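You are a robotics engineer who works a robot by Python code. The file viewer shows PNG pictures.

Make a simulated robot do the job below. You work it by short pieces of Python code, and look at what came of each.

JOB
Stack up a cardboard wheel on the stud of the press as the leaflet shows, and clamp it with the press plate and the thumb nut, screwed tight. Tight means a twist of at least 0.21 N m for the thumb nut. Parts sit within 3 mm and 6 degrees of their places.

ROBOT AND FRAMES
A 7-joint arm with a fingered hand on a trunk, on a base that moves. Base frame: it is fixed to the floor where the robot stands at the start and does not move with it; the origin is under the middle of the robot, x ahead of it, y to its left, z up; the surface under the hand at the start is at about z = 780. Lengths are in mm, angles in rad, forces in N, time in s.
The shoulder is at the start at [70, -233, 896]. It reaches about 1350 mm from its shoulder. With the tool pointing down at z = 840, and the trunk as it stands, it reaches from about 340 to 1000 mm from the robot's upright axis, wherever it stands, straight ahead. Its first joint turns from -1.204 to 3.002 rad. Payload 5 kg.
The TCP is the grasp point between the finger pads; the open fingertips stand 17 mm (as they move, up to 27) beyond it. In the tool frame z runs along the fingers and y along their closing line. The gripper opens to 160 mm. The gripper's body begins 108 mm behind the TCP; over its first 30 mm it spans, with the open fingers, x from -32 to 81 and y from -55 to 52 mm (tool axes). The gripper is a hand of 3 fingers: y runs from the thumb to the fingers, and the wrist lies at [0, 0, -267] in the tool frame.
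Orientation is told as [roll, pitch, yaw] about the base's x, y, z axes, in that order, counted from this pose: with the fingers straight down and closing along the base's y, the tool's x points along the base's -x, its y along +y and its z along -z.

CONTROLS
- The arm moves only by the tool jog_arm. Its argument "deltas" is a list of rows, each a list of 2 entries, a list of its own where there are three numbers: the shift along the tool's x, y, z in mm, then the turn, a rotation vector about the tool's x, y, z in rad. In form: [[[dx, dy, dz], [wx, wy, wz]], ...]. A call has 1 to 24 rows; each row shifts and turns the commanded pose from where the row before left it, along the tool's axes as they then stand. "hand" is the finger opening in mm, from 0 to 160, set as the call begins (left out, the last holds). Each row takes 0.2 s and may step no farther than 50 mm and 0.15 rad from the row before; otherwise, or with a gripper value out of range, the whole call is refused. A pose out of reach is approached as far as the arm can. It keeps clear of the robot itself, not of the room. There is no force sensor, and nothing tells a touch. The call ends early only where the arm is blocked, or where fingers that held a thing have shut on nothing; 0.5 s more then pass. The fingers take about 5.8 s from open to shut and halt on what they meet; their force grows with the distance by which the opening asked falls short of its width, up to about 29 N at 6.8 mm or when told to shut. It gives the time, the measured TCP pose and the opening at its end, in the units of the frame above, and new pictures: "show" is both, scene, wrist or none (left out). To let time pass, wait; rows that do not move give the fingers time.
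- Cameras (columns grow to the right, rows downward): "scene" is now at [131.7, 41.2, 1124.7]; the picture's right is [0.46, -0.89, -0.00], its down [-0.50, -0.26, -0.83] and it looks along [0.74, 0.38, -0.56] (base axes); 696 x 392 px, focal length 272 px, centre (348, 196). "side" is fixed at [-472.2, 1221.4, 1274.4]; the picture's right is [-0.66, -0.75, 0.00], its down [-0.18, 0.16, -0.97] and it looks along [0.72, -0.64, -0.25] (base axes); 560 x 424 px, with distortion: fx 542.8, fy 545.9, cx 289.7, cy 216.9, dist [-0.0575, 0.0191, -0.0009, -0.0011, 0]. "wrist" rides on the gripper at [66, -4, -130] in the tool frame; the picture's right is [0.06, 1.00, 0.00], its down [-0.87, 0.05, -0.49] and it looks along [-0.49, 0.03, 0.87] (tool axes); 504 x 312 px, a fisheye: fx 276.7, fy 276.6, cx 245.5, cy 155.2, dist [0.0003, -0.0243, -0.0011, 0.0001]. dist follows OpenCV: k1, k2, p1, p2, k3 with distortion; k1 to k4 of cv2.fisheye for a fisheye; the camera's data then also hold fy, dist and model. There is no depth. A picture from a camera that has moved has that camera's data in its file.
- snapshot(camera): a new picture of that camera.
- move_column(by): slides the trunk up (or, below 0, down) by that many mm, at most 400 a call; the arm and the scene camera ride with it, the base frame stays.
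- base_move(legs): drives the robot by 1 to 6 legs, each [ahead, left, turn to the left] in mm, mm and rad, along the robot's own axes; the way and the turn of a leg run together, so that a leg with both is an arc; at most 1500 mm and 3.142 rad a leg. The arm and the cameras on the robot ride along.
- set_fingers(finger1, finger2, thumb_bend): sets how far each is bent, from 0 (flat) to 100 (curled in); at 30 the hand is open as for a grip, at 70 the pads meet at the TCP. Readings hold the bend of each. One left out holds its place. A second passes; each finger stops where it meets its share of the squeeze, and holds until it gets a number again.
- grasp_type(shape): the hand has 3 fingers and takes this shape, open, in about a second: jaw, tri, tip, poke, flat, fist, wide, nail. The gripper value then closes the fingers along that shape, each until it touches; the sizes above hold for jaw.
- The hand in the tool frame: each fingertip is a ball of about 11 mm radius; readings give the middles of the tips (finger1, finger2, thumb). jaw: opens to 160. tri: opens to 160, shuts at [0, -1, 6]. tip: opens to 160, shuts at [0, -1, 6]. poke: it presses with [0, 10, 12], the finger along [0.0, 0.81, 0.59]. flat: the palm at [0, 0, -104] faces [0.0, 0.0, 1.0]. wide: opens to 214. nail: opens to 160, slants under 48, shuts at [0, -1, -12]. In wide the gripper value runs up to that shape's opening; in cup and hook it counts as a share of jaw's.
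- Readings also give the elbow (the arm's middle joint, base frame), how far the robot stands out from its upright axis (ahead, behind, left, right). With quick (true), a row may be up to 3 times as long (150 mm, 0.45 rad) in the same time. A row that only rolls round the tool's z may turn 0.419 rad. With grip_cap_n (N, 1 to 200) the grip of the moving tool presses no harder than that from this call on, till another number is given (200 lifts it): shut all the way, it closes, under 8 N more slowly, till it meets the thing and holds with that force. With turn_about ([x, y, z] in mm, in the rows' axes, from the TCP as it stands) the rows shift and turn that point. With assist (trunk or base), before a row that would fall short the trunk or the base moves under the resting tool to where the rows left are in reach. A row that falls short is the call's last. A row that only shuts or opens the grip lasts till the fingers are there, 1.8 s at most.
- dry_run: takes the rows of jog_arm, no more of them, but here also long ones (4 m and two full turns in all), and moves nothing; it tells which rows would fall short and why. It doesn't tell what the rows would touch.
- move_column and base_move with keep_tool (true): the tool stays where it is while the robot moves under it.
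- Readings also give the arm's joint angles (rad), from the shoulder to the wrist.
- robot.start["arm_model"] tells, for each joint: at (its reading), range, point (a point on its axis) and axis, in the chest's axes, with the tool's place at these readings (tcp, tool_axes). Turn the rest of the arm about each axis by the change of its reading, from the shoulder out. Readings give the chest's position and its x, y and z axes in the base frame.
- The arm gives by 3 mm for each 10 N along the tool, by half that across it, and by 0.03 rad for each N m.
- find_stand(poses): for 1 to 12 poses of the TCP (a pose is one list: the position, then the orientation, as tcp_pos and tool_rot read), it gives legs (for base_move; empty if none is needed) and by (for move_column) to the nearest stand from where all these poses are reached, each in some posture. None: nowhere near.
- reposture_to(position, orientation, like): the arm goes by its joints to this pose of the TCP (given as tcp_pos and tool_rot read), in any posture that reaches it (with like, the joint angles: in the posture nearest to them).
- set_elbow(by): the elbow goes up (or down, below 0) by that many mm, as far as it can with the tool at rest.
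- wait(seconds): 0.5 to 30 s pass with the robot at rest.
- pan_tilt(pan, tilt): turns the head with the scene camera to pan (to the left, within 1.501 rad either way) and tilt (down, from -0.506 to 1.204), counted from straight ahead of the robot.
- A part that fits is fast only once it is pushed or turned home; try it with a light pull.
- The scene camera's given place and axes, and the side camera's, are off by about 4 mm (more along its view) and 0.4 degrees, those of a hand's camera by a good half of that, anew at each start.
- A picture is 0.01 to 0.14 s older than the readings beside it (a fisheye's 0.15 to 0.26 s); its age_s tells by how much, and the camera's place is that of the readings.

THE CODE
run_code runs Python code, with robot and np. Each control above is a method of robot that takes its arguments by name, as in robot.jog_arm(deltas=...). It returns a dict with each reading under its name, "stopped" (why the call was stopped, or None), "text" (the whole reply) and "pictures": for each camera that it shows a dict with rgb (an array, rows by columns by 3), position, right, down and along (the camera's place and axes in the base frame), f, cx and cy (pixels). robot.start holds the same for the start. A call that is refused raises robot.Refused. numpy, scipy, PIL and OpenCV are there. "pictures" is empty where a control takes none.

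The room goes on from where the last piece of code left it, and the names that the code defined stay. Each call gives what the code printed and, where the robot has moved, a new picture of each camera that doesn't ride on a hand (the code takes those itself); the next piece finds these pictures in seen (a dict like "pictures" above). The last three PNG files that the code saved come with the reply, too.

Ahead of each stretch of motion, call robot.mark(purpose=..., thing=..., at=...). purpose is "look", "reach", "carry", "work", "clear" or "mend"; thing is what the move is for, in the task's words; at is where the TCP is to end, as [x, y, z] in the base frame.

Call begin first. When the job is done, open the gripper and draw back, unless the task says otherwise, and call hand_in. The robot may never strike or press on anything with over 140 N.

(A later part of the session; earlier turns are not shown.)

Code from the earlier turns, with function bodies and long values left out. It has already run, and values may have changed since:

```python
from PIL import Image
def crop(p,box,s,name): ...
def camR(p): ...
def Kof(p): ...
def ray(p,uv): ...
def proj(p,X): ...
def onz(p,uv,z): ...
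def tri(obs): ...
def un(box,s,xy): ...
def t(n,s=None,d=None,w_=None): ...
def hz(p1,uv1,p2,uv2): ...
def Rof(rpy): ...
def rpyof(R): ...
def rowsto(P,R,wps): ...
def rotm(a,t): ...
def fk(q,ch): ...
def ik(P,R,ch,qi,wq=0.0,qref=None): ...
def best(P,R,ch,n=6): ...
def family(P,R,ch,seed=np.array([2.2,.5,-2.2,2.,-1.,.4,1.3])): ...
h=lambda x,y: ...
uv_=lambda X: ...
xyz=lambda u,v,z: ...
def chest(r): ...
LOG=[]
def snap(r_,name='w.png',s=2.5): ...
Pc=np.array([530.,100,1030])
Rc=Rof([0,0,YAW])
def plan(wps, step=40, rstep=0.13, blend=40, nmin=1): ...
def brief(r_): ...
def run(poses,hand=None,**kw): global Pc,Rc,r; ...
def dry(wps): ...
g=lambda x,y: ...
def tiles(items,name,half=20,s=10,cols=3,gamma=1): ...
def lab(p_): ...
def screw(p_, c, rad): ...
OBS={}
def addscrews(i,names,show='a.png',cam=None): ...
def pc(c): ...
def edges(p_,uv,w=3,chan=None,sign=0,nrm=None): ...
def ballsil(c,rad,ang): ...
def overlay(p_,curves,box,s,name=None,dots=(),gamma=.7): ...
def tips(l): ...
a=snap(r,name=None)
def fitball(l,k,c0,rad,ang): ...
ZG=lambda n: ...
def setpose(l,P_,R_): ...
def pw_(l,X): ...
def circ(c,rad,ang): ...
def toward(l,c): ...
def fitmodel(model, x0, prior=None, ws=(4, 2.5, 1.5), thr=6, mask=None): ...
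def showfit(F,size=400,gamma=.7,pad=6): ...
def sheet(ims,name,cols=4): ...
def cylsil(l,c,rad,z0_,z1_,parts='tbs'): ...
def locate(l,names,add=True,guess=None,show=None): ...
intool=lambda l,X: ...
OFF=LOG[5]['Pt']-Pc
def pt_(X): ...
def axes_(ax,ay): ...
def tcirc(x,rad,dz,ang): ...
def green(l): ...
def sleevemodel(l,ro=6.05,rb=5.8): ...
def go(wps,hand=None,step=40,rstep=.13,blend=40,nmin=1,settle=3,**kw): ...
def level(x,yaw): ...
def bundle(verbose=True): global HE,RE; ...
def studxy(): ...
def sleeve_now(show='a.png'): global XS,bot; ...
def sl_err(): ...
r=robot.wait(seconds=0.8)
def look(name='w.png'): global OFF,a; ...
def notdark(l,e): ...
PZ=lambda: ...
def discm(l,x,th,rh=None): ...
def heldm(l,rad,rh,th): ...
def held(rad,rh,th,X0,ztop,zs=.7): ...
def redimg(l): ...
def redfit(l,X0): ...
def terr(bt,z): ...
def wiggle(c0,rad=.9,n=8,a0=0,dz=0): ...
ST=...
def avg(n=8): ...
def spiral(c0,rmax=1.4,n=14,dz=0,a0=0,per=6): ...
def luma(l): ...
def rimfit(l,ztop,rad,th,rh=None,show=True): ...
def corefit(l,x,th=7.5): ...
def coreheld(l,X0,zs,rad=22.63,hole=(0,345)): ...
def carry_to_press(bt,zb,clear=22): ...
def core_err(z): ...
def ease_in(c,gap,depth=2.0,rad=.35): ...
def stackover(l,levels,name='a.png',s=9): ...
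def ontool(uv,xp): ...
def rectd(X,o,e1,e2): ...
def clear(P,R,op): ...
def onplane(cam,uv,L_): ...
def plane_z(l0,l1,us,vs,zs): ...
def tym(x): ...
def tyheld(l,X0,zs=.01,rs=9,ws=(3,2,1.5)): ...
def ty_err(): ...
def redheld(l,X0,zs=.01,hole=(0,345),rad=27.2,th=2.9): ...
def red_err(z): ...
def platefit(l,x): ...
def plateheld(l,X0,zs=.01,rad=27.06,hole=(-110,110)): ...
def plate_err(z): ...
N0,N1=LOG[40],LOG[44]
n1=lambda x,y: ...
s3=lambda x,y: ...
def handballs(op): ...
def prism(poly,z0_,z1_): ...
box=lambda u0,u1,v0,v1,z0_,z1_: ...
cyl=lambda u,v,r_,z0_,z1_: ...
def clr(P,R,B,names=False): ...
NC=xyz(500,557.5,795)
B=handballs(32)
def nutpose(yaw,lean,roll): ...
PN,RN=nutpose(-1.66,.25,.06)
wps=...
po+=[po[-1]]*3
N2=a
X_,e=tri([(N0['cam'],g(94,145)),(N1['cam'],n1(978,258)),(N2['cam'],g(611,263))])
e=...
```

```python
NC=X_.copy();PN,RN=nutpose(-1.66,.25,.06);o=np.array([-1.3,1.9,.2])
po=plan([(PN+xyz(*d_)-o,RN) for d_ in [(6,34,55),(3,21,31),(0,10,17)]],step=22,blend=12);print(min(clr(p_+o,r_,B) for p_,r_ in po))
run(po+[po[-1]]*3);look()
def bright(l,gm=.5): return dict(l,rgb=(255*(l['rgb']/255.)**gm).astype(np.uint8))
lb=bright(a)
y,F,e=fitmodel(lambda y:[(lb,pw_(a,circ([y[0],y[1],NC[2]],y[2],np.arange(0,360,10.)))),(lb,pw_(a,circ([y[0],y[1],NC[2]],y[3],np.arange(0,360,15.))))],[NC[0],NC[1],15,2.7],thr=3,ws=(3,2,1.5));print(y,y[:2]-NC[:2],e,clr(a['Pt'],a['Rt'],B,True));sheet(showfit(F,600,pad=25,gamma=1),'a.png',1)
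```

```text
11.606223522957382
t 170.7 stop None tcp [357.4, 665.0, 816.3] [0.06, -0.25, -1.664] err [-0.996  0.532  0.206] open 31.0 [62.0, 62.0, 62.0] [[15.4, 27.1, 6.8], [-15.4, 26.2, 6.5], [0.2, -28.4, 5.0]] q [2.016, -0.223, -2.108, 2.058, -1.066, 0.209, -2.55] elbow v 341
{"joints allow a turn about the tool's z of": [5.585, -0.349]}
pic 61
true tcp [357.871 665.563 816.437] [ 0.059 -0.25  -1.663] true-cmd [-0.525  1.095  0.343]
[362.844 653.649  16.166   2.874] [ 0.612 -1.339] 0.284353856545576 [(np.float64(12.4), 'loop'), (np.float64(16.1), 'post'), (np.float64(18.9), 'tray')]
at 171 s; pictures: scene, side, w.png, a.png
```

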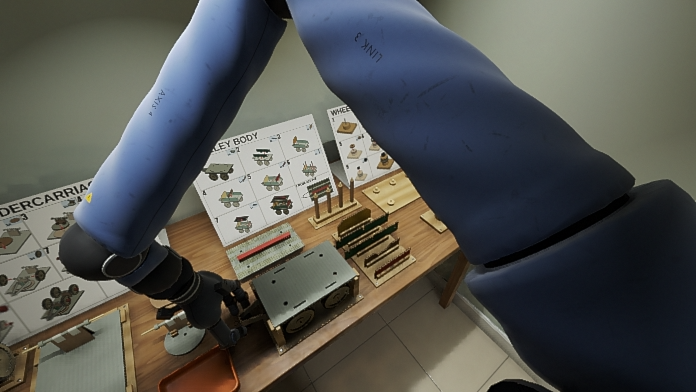

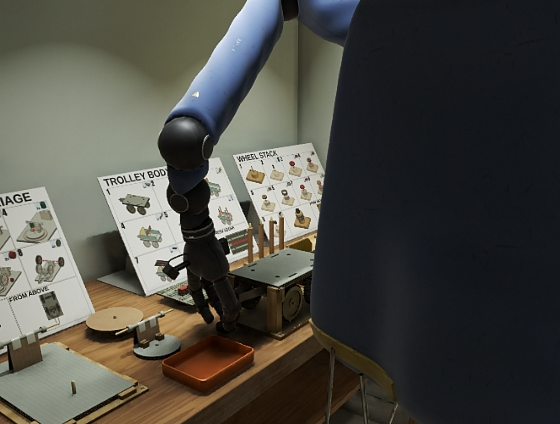

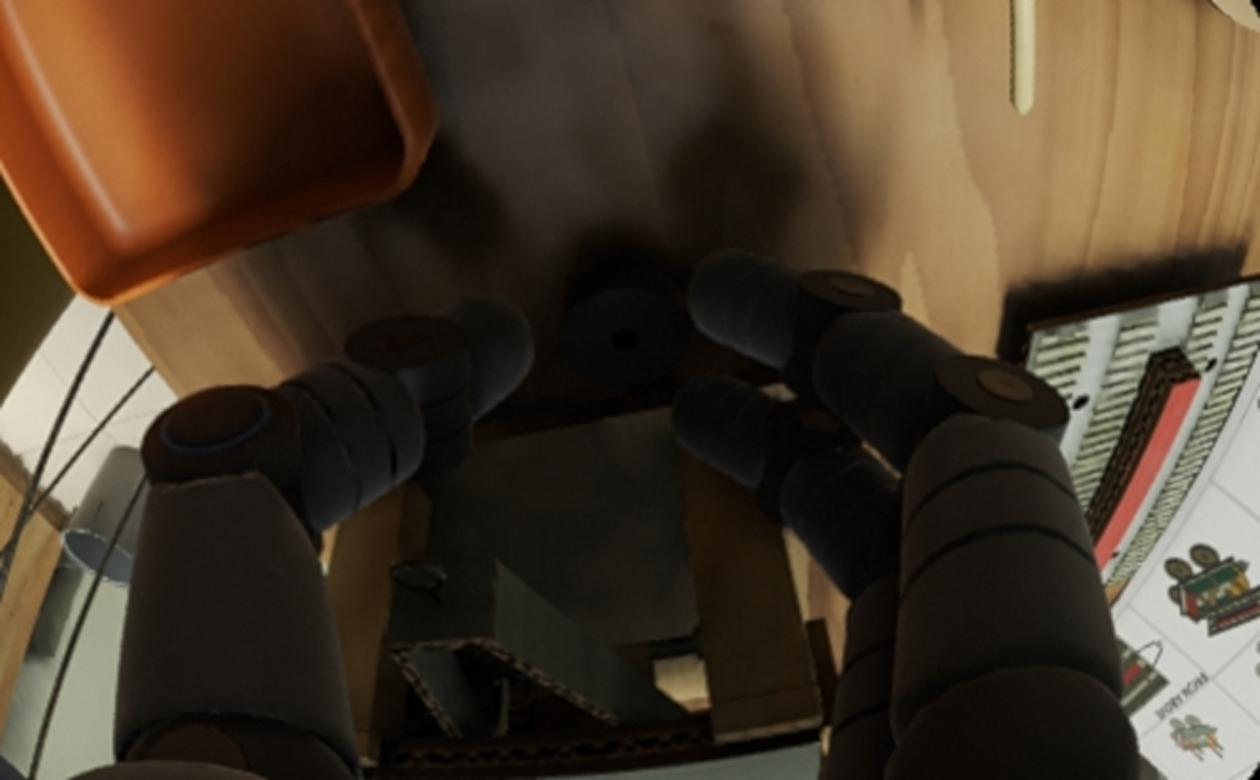

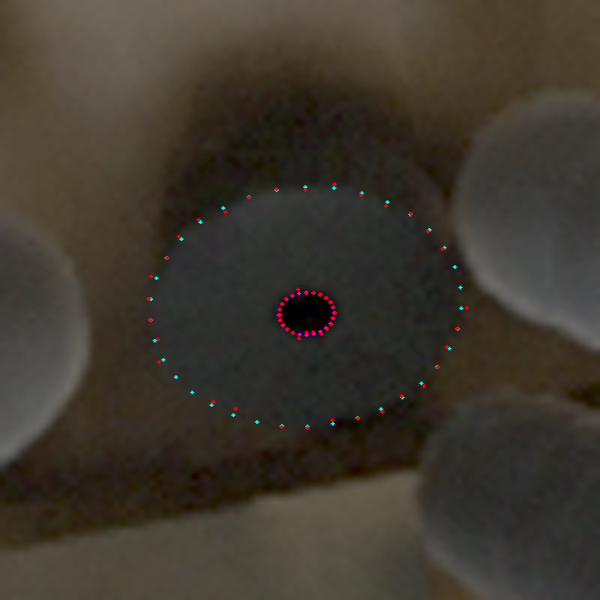

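```python
NC[:2]+=[.5,-.8];PN,RN=nutpose(-1.66,.25,.06);o=np.array([-.8,1.3,.1])
po=plan([(PN+xyz(0,3,6)-o,RN),(PN-o+[0,0,.3],RN)],step=8,blend=5)
run(po)
run([(Pc,Rc)]*3,hand=0,grip_cap_n=5)
look();a['rgb']=avg(6).astype(np.uint8);print(clr(a['Pt'],a['Rt'],handballs(r['opening']),True))
overlay(a,[pw_(a,circ([y[0],y[1],NC[2]],16.1,np.arange(0,360,10.)))],(185,75,310,195),7,'a.png',gamma=.4);
```

```text
t 171.9 stop None tcp [358.8, 656.4, 801.6] [0.061, -0.248, -1.663] err [-1.829  1.879  2.106] open 31.8 [62.0, 62.0, 62.0] [[15.4, 27.1, 6.8], [-15.4, 26.2, 6.5], [0.2, -28.4, 5.0]] q [1.995, -0.218, -2.133, 2.059, -1.058, 0.182, -2.555] elbow v 333
{"joints allow a turn about the tool's z of": [5.585, -0.349]}
t 173.5 stop None tcp [360.7, 656.7, 801.7] [0.066, -0.245, -1.665] err [0.071 2.179 2.206] open 18.8 [64.0, 65.0, 65.0] [[14.8, 23.3, 5.3], [-14.9, 19.5, 7.2], [-0.1, -22.9, 4.3]] q [1.997, -0.218, -2.133, 2.061, -1.058, 0.175, -2.553] elbow v 335
{"joints allow a turn about the tool's z of": [5.585, -0.349]}
pic 62
true tcp [361.201 657.242 801.942] [ 0.066 -0.246 -1.664] true-cmd [0.572 2.722 2.448]
[(np.float64(5.8), 'loop'), (np.float64(8.7), 'post'), (np.float64(11.1), 'base')]
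at 174 s; pictures: scene, side, w.png, a.png
```

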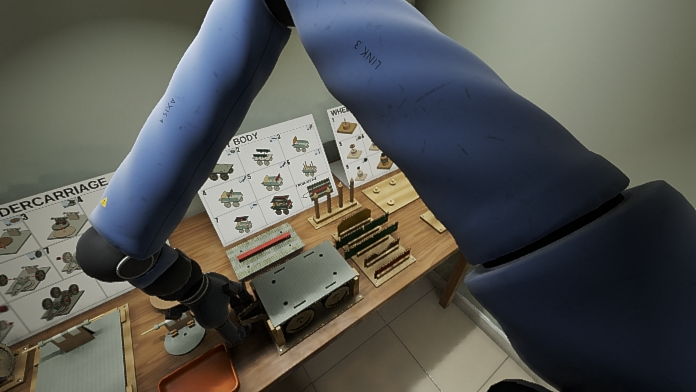

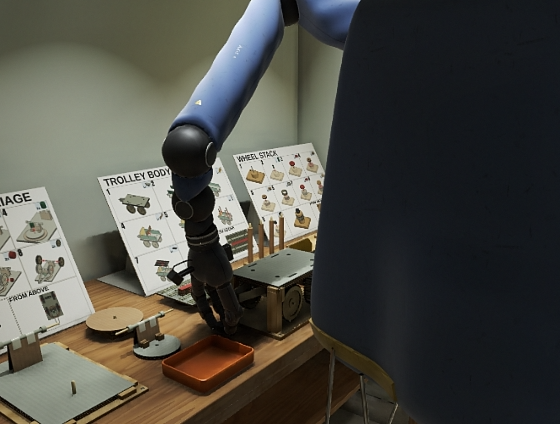

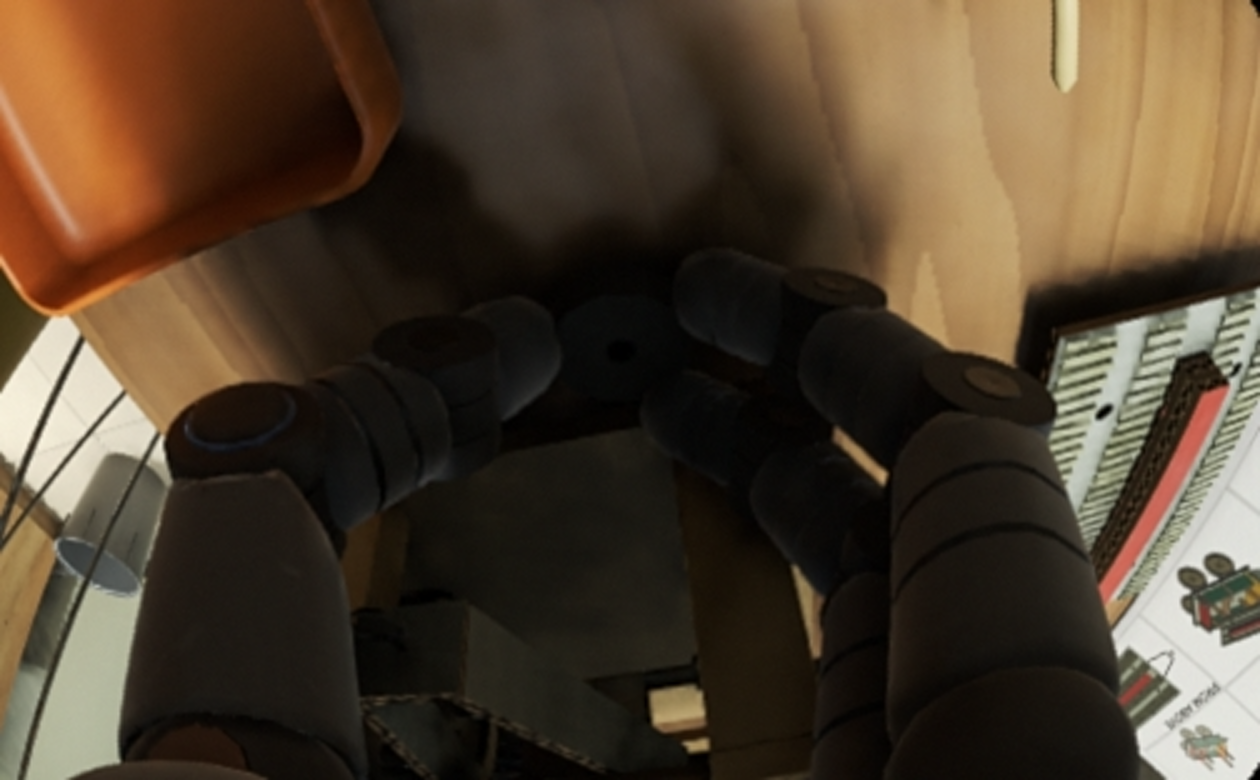

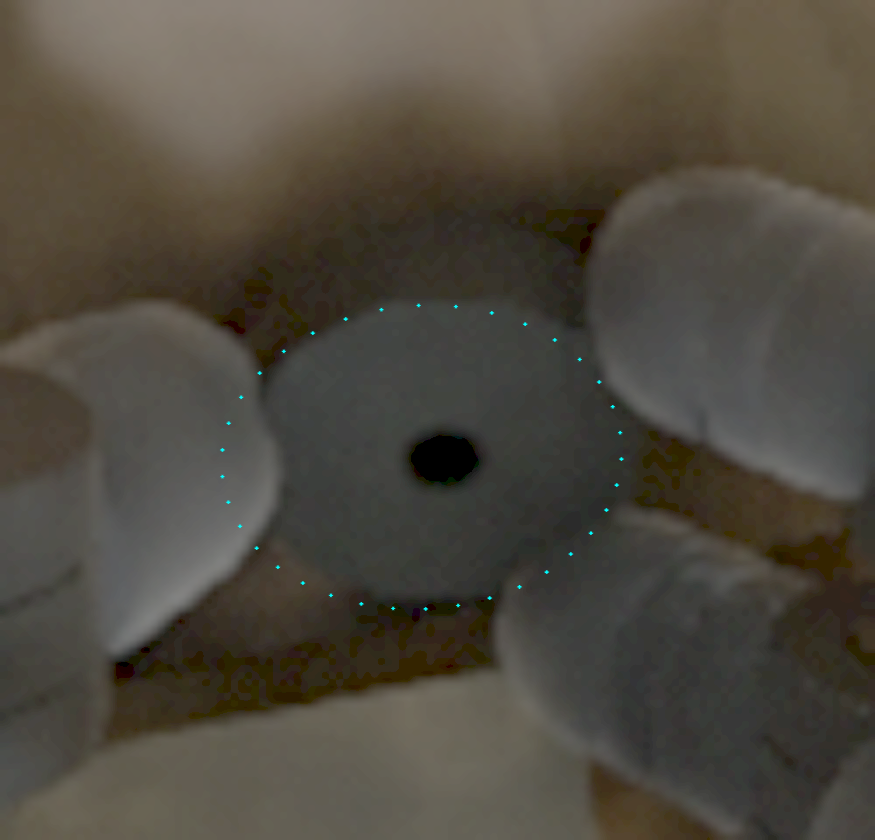

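```python
nt=Rc.T@(NC+xyz(1.5,.5,0)-a['Pt']);P0=Pc.copy()
def nutat(du,dv,yaw,lean=.25,roll=.06,dz=0):
    R_=Rof([0,0,yaw])@rotm([0,1,0],-lean)@rotm([1,0,0],-roll);return (P0+RN@nt+xyz(du,dv,dz)-R_@nt,R_)
B2=handballs(20)
po=plan([nutat(9,13,-1.75,dz=.7),nutat(29,20,-2.0,dz=.7)],step=6,rstep=.06,blend=8);print([round(clr(p_+OFF,r_,B2)) for p_,r_ in po],clr(po[-1][0]+OFF,po[-1][1],B,True))
robot.mark(purpose='carry',thing='the thumb nut (out from under the drawbar)',at=po[-1][0].tolist())
run(po+[po[-1]]*2);look();a['rgb']=avg(6).astype(np.uint8)
overlay(a,[],(185,75,310,195),7,'a.png',gamma=.4);
```

```text
[7, 10, 11, 8, 6, 8, 11, 14, 16] [(np.float64(12.6), 'tray'), (np.float64(22.2), 'base'), (np.float64(26.1), 'post')]
t 175.8 stop None tcp [384.3, 681.6, 800.7] [0.058, -0.249, -1.999] err [-1.041  0.277  0.506] open 18.8 [65.0, 66.0, 65.0] [[14.2, 22.7, 5.9], [-14.9, 19.5, 7.2], [-0.1, -22.9, 4.3]] q [1.951, -0.211, -2.117, 1.93, -1.084, 0.291, -2.335] elbow v 331
{"joints allow a turn about the tool's z of": [5.411, -0.698]}
pic 63
true tcp [384.497 681.939 801.451] [ 0.058 -0.249 -1.998] true-cmd [-0.845  0.615  1.257]
at 176 s; pictures: scene, side, w.png, a.png
```

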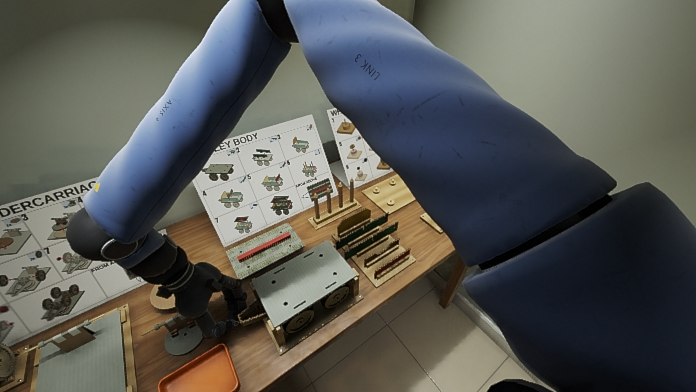

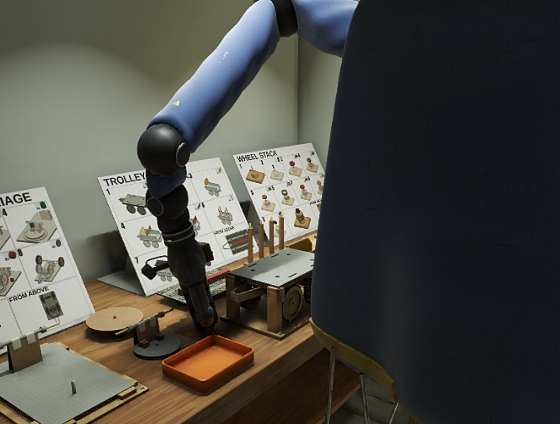

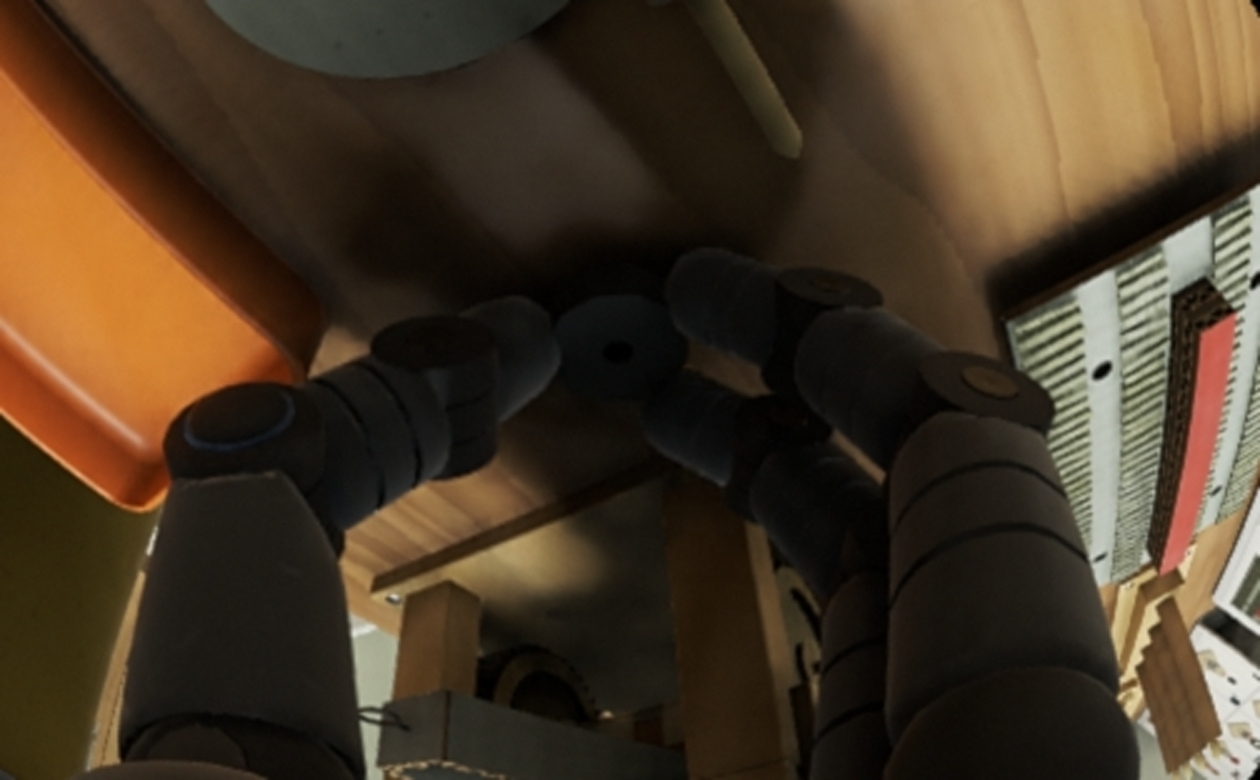

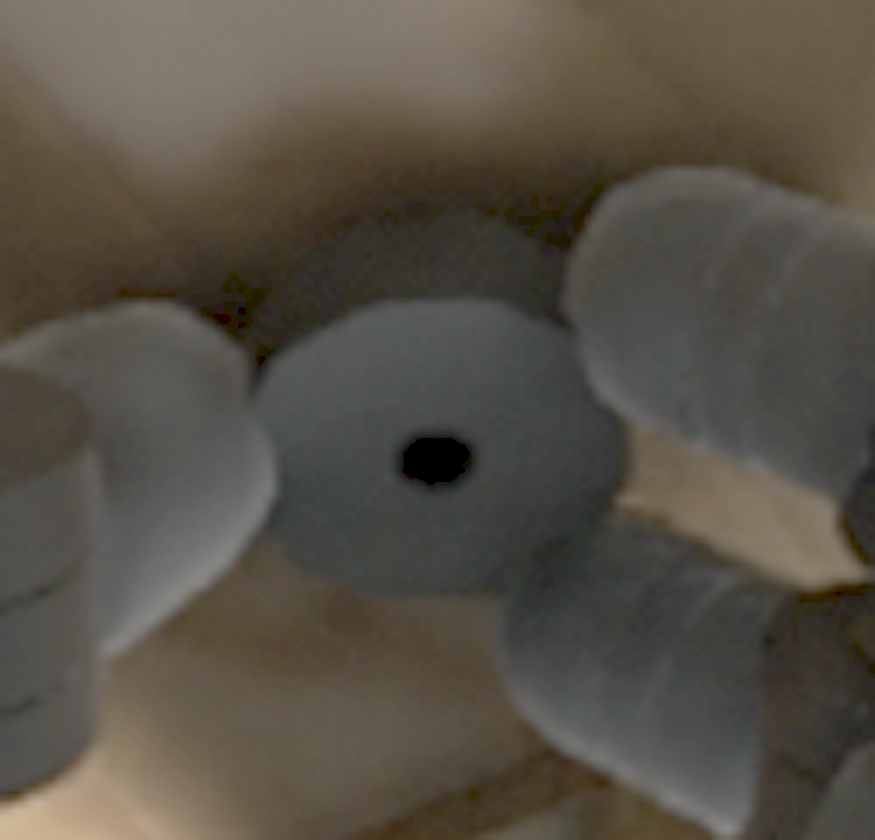

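```python
NC=onz(a['cam'],un(np.array((185,75)),7,(436,460)),795.3);print(uv_(NC))
RU=Rof([0,0,-2.05]);o=np.array([-.8,1.,.9])
tg=np.r_[NC[:2],798.2]-RU@[-.2,2.7,0]
po=plan([(tg-o,RU)],rstep=.07);print([round(clr(p_+o,r_,B)) for p_,r_ in po])
robot.mark(purpose='reach',thing='the thumb nut (upright grip)',at=tg.tolist())
run([(Pc,Rc)]*3+po+[po[-1]]*3,hand=29)
look();a['rgb']=avg(6).astype(np.uint8)
def nutheld(l,X0,zs=.01,rs=9,ts=.05,ws=(3,2,1.5),full=False):
    lb=bright(l)
    ans=[np.arange(0,360,6.)] if full else [np.linspace(160,245,22),np.linspace(-60,28,22),np.linspace(80,100,6)]
    m=lambda x:[(lb,pt_(tcirc(x,x[5],0,an))) for an in ans]+[(lb,pt_(tcirc(x,x[6],0,np.arange(0,360,8.))))]
    x,F,e=fitmodel(m,X0,thr=2,prior=[5,5,zs,ts,ts,rs,1],ws=ws);print('nut in hand',x,e);return x,F
X0=np.r_[intool(a,NC),0,0,15.9,2.8];print(X0)
x,F=nutheld(a,X0,full=True);sheet(showfit(F,700,pad=25,gamma=.8),'a.png',1)
```

```text
[528.2   575.676 795.3  ]
[10, 10, 10, 10, 10, 10]
t 179.0 stop None tcp [383.1, 680.5, 800.1] [-0.006, -0.005, -2.053] err [-1.745  1.011  2.8  ] open 25.7 [63.0, 63.0, 63.0] [[15.4, 24.4, 6.3], [-14.6, 23.7, 6.1], [-0.2, -28.1, 6.5]] q [1.915, -0.038, -2.093, 2.068, -0.948, 0.073, -2.283] elbow v 231
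{"joints allow a turn about the tool's z of": [5.411, -0.698]}
pic 64
screws {'b2': 2.39, 'r3': 0.71} shift [0.419 0.08  0.834]
true tcp [383.34  680.991 800.833] [-0.006 -0.006 -2.055] true-cmd [-1.505  1.502  3.533]
[-0.271  3.592  5.514  0.     0.    15.9    2.8  ]
nut in hand [-0.229  2.111  5.514  0.036  0.036 16.273  3.11 ] 0.26861395148698125
at 179 s; pictures: scene, side, w.png, a.png
```

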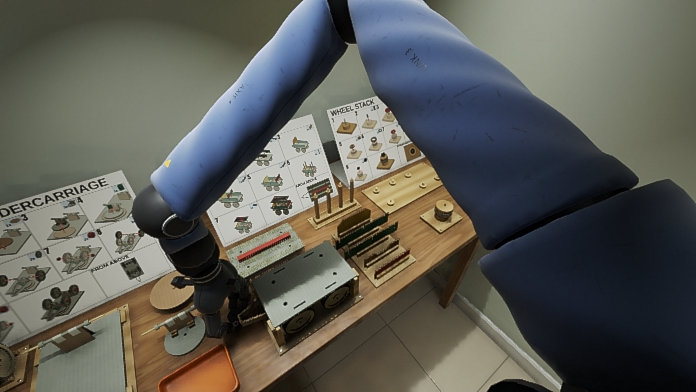

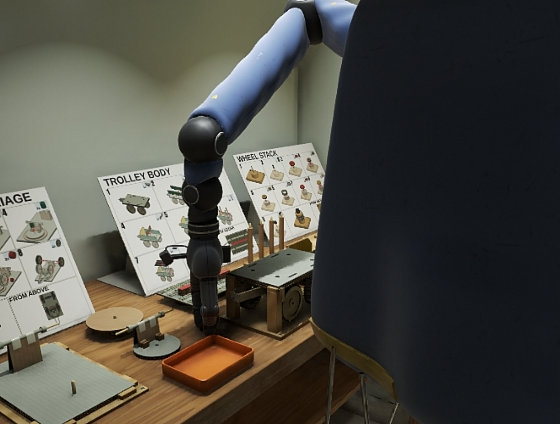

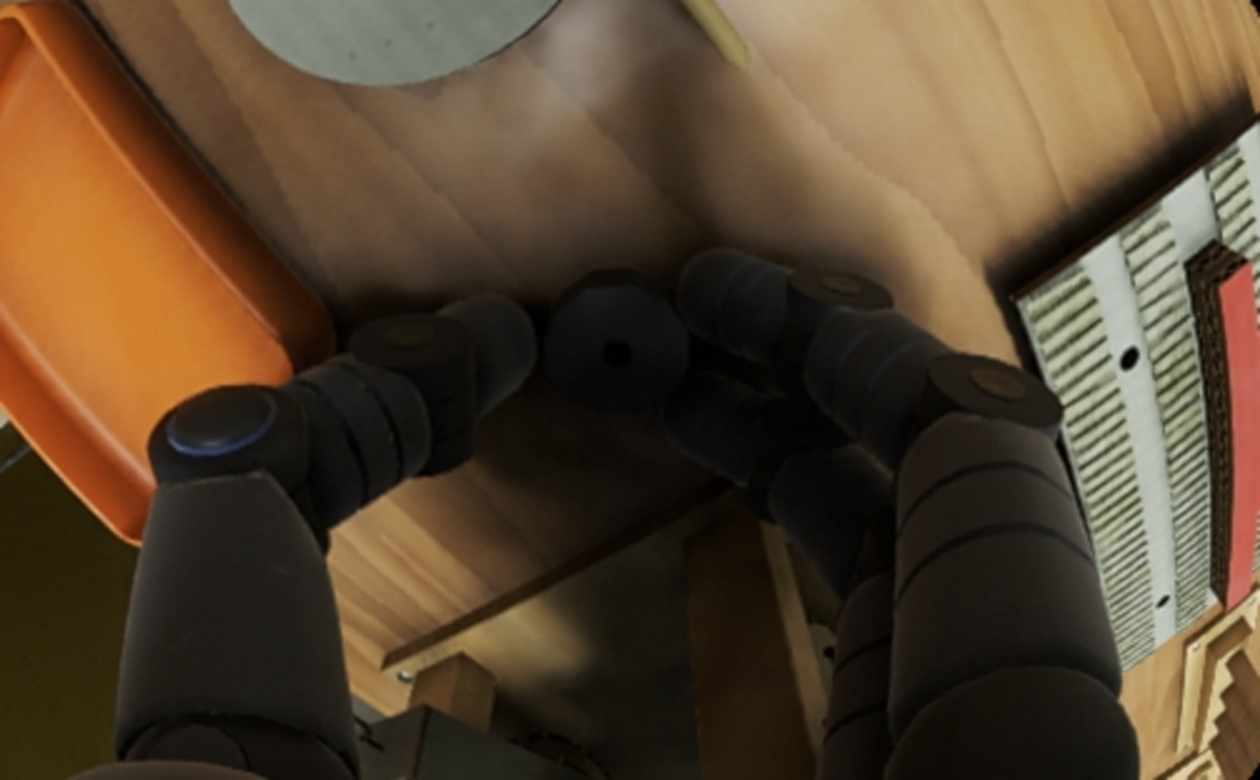

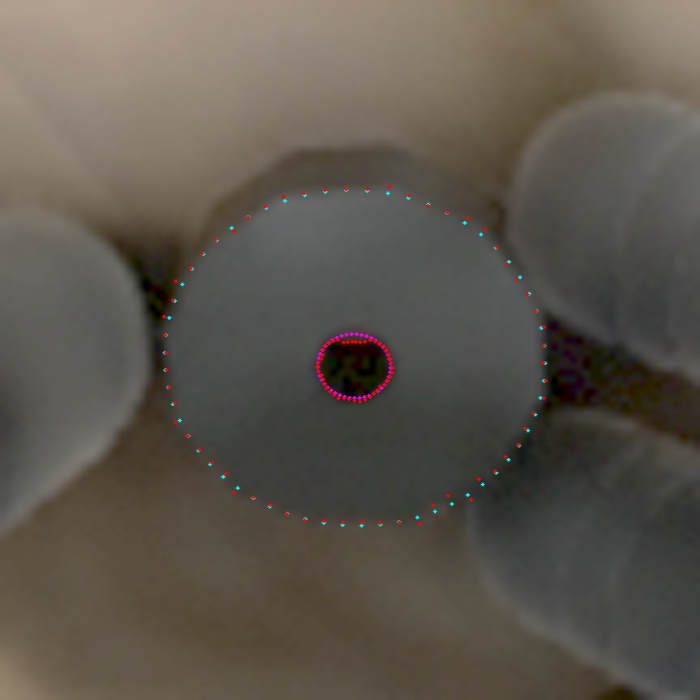

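```python
for k in list(OBS):
    if k[0]==64: del OBS[k]
run([(Pc+[0,0,2.2],Rc)]*5,hand=0,grip_cap_n=10)
look();a['rgb']=avg(6).astype(np.uint8)
x,F=nutheld(a,np.r_[x[:3],0,0,x[5:]],ts=.02);sheet(showfit(F,700,pad=25,gamma=.8),'a.png',1)
for k in list(OBS):
    if k[0]>=60: del OBS[k]
```

```text
t 180.1 stop None tcp [382.6, 680.6, 800.0] [-0.004, -0.006, -2.053] err [-2.245  1.111  0.5  ] open 19.6 [65.0, 66.0, 65.0] [[14.8, 21.2, 6.1], [-14.3, 18.4, 5.9], [-0.2, -22.2, 5.2]] q [1.916, -0.04, -2.093, 2.07, -0.949, 0.07, -2.279] elbow v 231
{"joints allow a turn about the tool's z of": [5.236, -0.698]}
pic 65
screws {'r2': 2.79, 'r3': 0.59} shift [-0.02  -0.275  0.313]
true tcp [382.636 680.387 800.32 ] [-0.004 -0.005 -2.05 ] true-cmd [-2.209  0.898  0.82 ]
nut in hand [-0.738  2.313  5.514 -0.002 -0.01  16.192  3.044] 0.19738276947604108
at 180 s; pictures: scene, side, w.png, a.png
```

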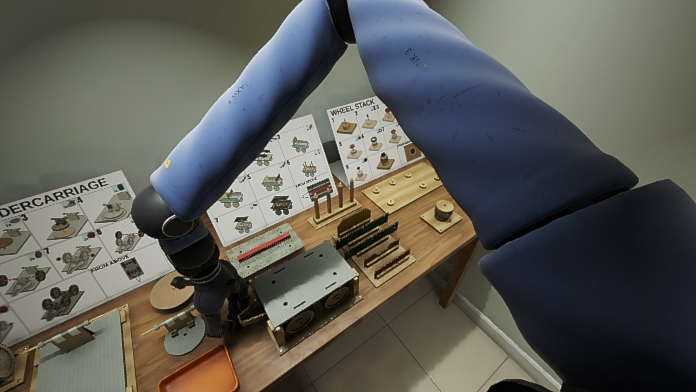

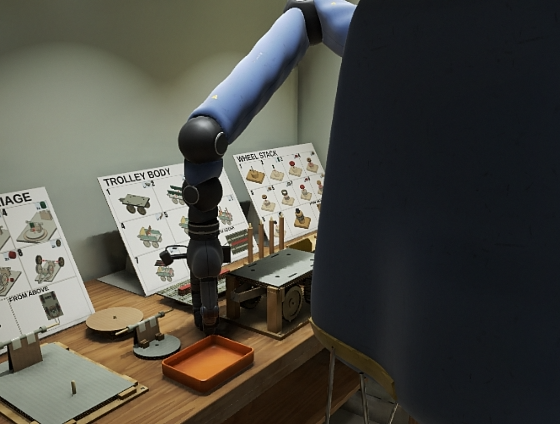

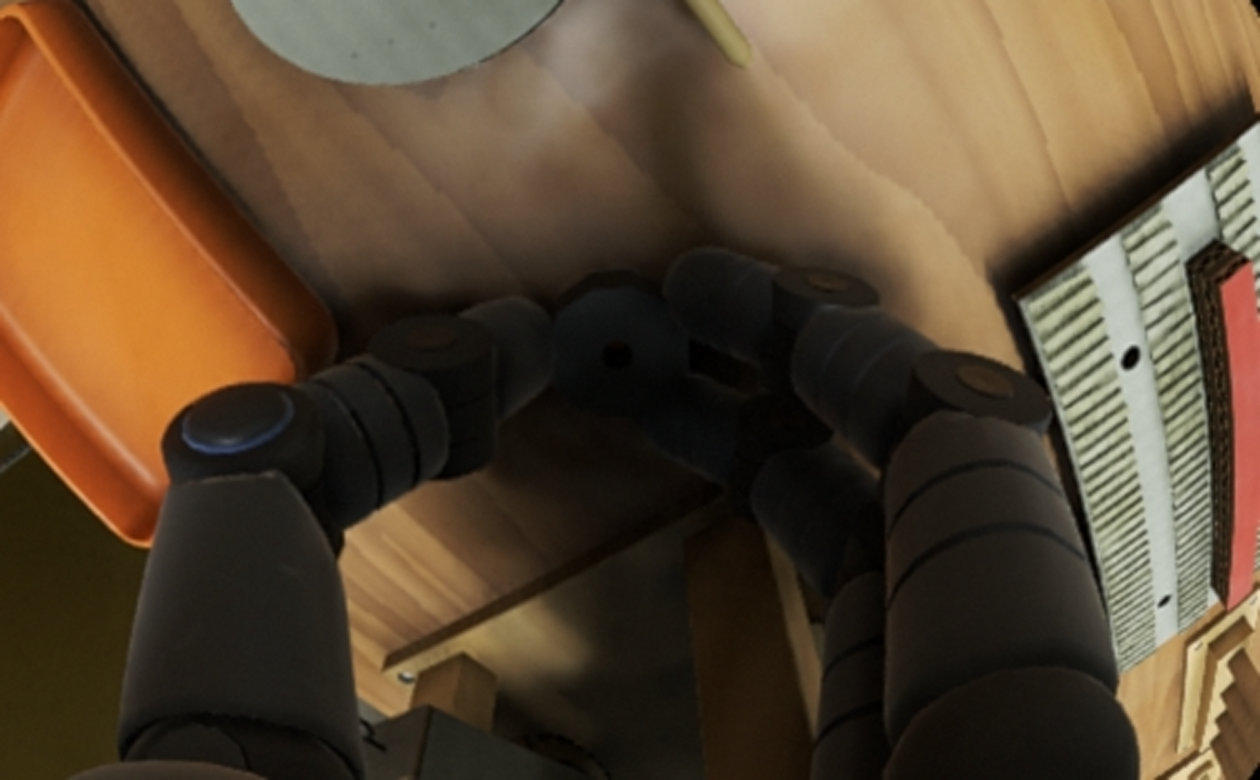

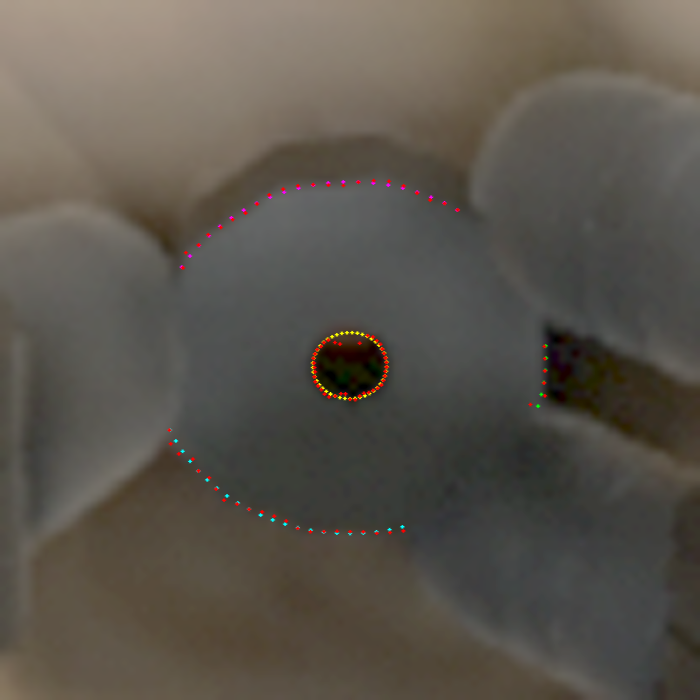

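```python
X_,e=tri([(N0['cam'],g(94,145)),(N1['cam'],n1(978,258)),(N2['cam'],g(611,263)),(LOG[61]['cam'],pw_(LOG[61],[y[0],y[1],794.83])[0])]);print('nut',uv_(X_),e)
XN=np.r_[-.15,2.3,4.3,0,0,16.05,3.0]
wps=[(Pc+[0,0,25],None),(Pc+xyz(8,4,100),None),(xyz(545,560,965),Rof([0,0,-2.2]))]
po=plan(wps,step=28,blend=20);print([round(clr(p_+OFF,r_,B2)) for p_,r_ in po])
robot.mark(purpose='carry',thing='the thumb nut',at=[469,8,873])
run(po+[po[-1]]*2);look();a['rgb']=avg(4).astype(np.uint8)
x,F=nutheld(a,XN,ts=.02)
sd=robot.snapshot(camera='side')['pictures']['side'];c=proj(sd,a['Pt']).astype(int)
Image.fromarray(np.hstack([showfit(F,640,pad=25,gamma=.8)[0],overlay(sd,[],(c[0]-32,c[1]-32,c[0]+32,c[1]+32),10,gamma=.5)])).save('a.png')
```

```text
nut [499.658 557.728 795.732] [array([-0.48,  0.27]), array([-0.33,  0.18]), array([ 0.74, -0.3 ]), array([-0.44, -0.97])]
[16, 16, 19, 25, 33, 46, 61, 70]
t 182.2 stop None tcp [405.8, 667.1, 964.9] [-0.004, -0.003, -2.205] err [-0.425 -0.438 -0.1  ] open 19.6 [65.0, 66.0, 65.0] [[14.8, 21.2, 6.1], [-14.3, 18.4, 5.9], [-0.2, -22.2, 5.2]] q [2.126, 0.075, -1.936, 2.098, -1.025, 0.326, -2.155] elbow v 186
{"joints allow a turn about the tool's z of": [5.236, -0.873]}
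pic 66
screws {'r3': 0.1} shift [ 0.401  0.532 -0.318]
true tcp [406.094 668.239 965.119] [-0.004 -0.001 -2.203] true-cmd [-0.131  0.701  0.119]
nut in hand [-0.275  2.199  4.3    0.039  0.006 16.331  2.827] 0.1910897978695612
at 182 s; pictures: scene, side, w.png, a.png
```

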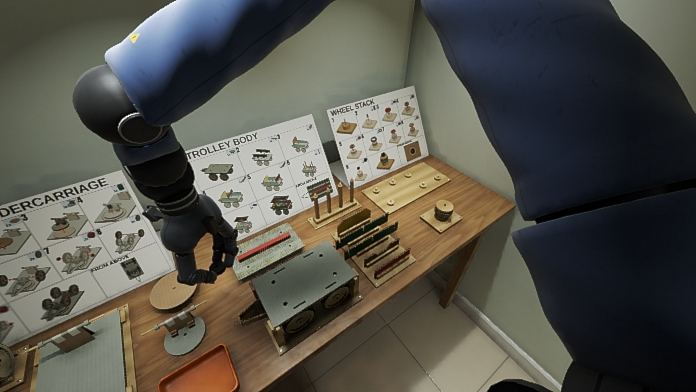

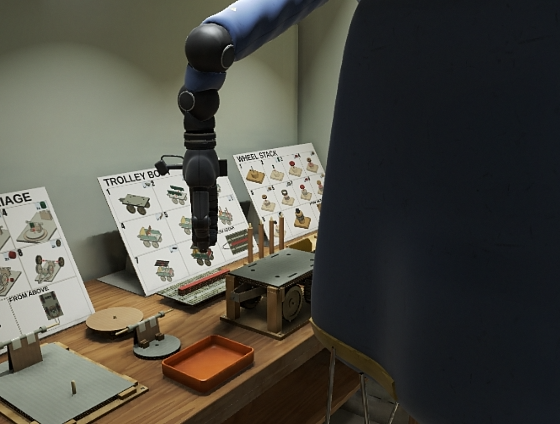

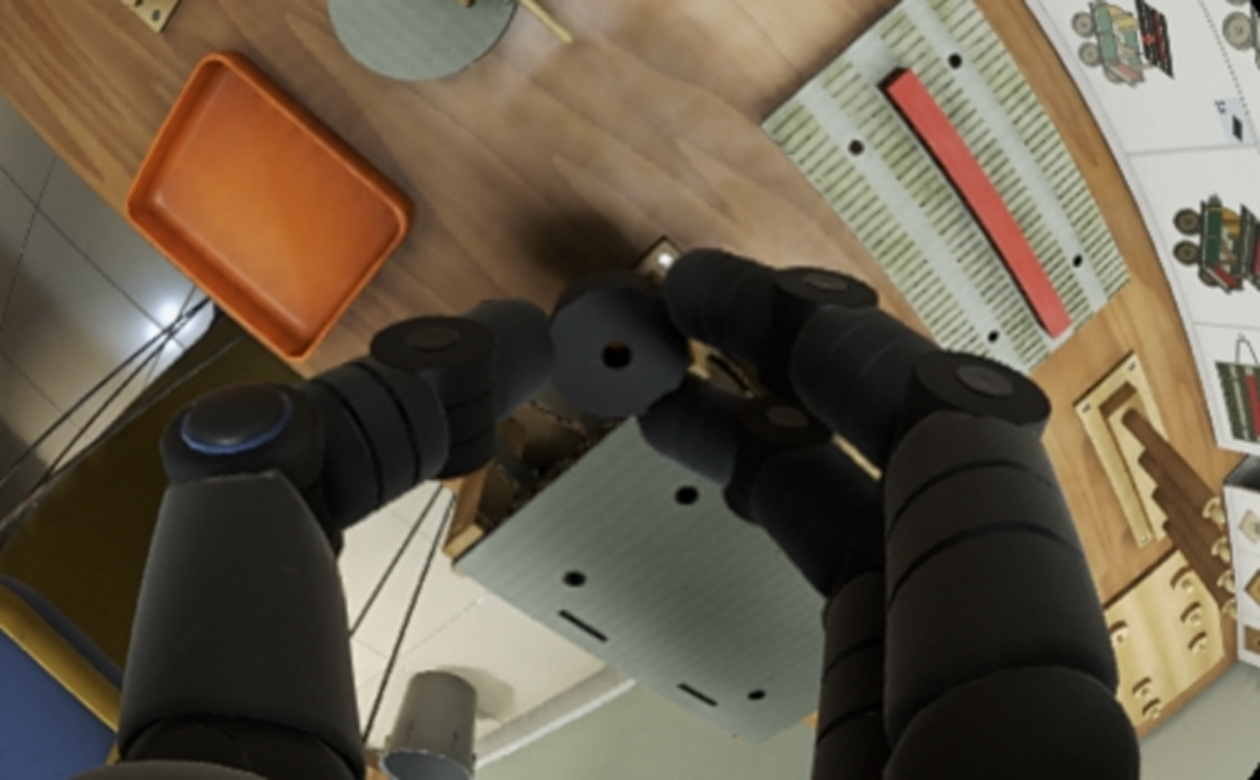

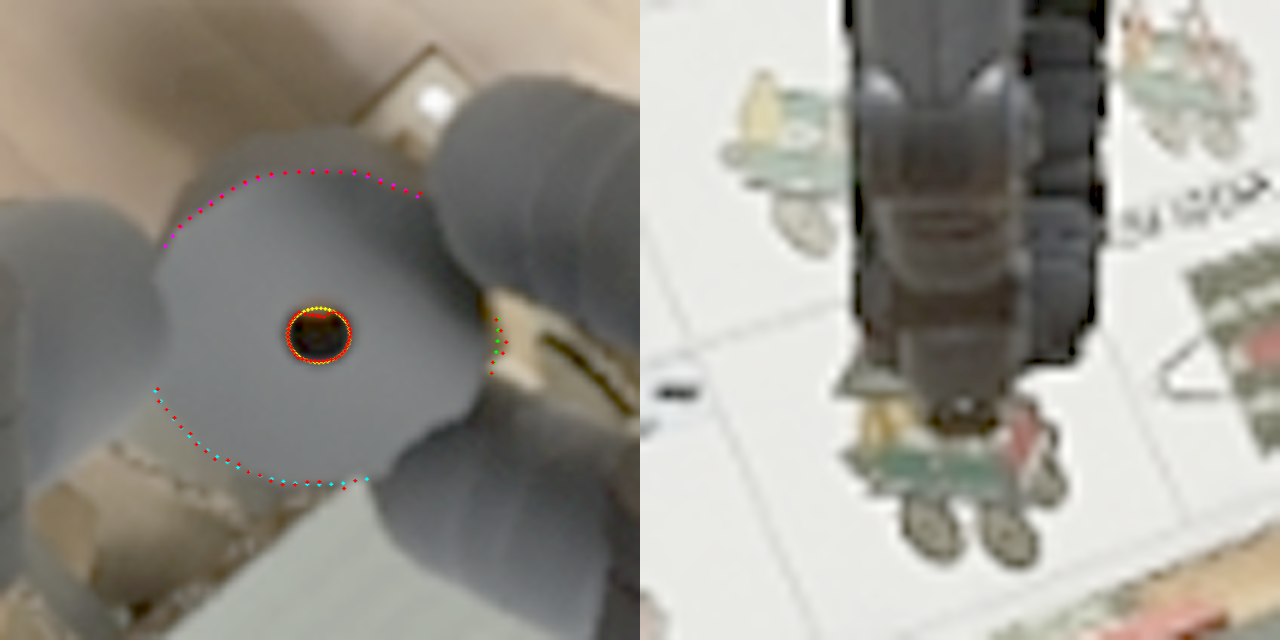

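```python
for k in list(OBS):
    if k[0]>=60: del OBS[k]
Y0=-2.87;RS=Rof([0,0,Y0])
wps=[(xyz(555,300,970),Rof([0,0,-2.65])),(xyz(562,40,935),RS),(xyz(560,-85,890),RS)]
dry(wps+[(np.r_[studxy(),875],RS)])
po=plan(wps,step=45,blend=70)
robot.mark(purpose='carry',thing='the thumb nut',at=[469,8,875])
run(po+[po[-1]]*3);look()
stackover(a,[(812.5,27.2,70),(815.4,29.2,80),(831,29.2,90),(835,27.1,80),(843,27.1,170),(850.7,2.8,170)],s=7)
```

```text
every row is in reach
fingertips at the last pose, as now bent (base frame): [[487.0, -9.0, 869.0], [457.0, -14.0, 869.0], [461.0, 29.0, 870.0]]
t 187.1 stop None tcp [560.9, 43.4, 888.5] [0.001, -0.002, -2.868] err [-3.943  1.235 -1.5  ] open 19.6 [65.0, 66.0, 65.0] [[14.8, 21.2, 6.1], [-14.3, 18.4, 5.9], [-0.2, -22.2, 5.2]] q [2.082, 0.951, -2.292, 1.792, -1.227, 0.211, -2.728] elbow v -173
{"joints allow a turn about the tool's z of": [5.76, -0.175]}
pic 67
screws {'p1': 0.05, 'p4': 0.07, 'b1': 0.1, 'b4': 0.11, 'k1': 0.15} shift [ 0.542 -1.183  0.793]
true tcp [561.514  42.462 888.644] [ 0.002 -0.001 -2.868] true-cmd [-3.328  0.296 -1.356]
at 187 s; pictures: scene, side, w.png, a.png
```

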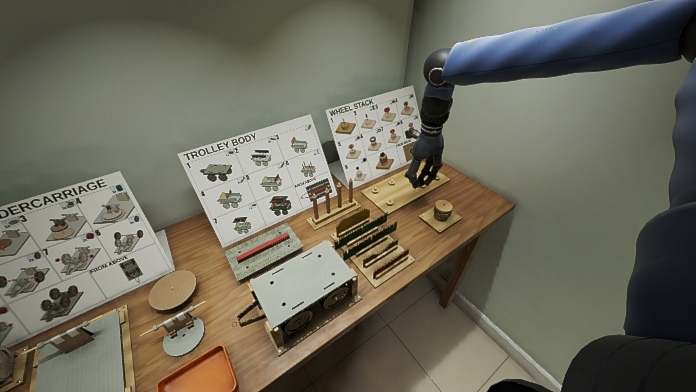

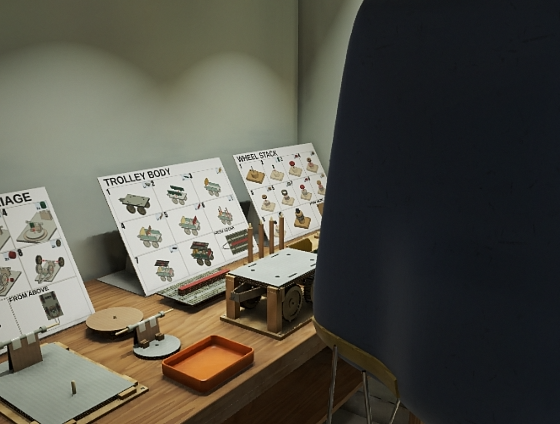

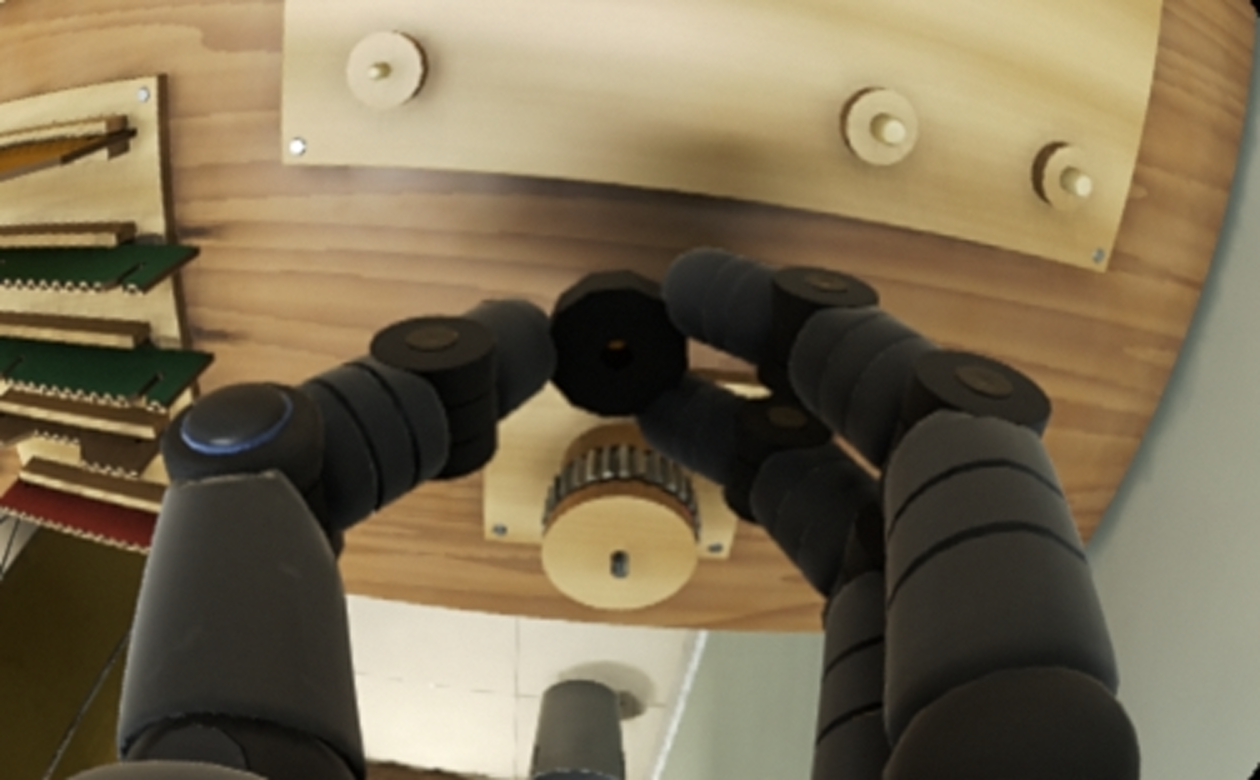

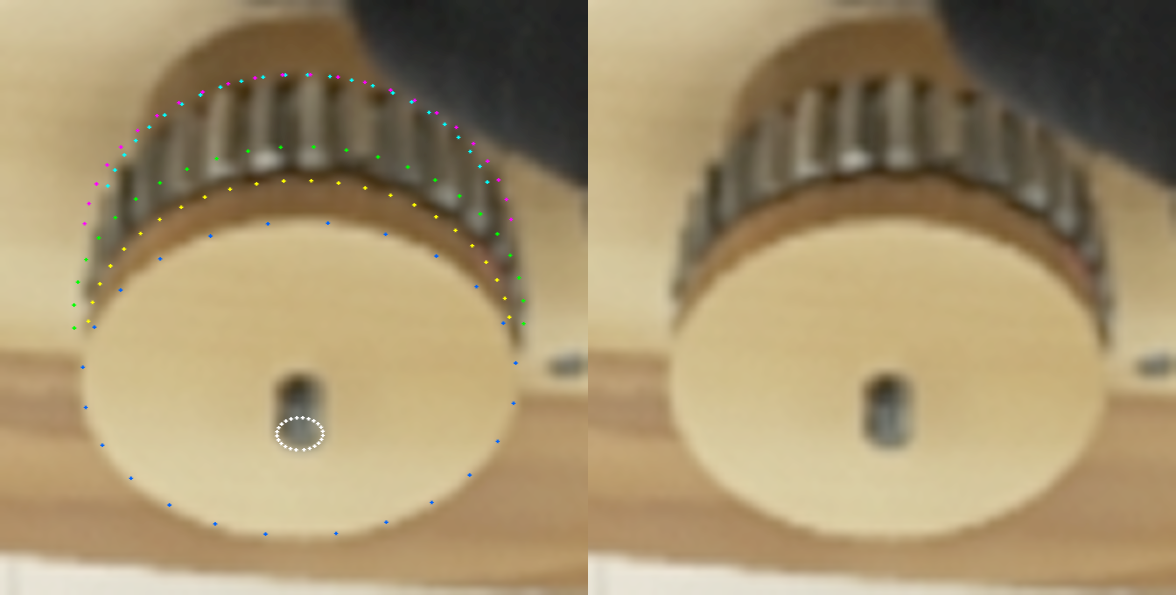

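```python
BT=np.array([.1,2.25,19.3]);OFFP=np.array([-2.,.7,-.6])
tg=np.r_[studxy(),ST[3]+3.5]-RS@BT-OFFP
robot.mark(purpose='carry',thing='the thumb nut',at=tg.tolist())
go([(tg+[0,0,14],None),(tg,None)],step=22,blend=12,settle=4)
look();d=terr(BT,ST[3])
```

```text
t 189.4 stop None tcp [467.8, 9.7, 874.1] [0.001, -0.002, -2.868] err [-2.314  1.755  0.014] open 19.6 [65.0, 66.0, 65.0] [[14.8, 21.2, 6.1], [-14.3, 18.4, 5.9], [-0.2, -22.2, 5.2]] q [2.147, 1.133, -2.33, 1.96, -1.278, 0.124, -2.745] elbow v -202
{"joints allow a turn about the tool's z of": [5.76, -0.175]}
pic 68
screws {'p2': 0.09, 'p3': 0.19, 'b4': 0.12} shift [ 0.542  0.147 -0.242]
true tcp [468.634   9.711 874.679] [ 0.002 -0.002 -2.868] true-cmd [-1.481  1.766  0.593]
to target [-0.499 -1.029 -4.697]
at 189 s; pictures: scene, side, w.png
```

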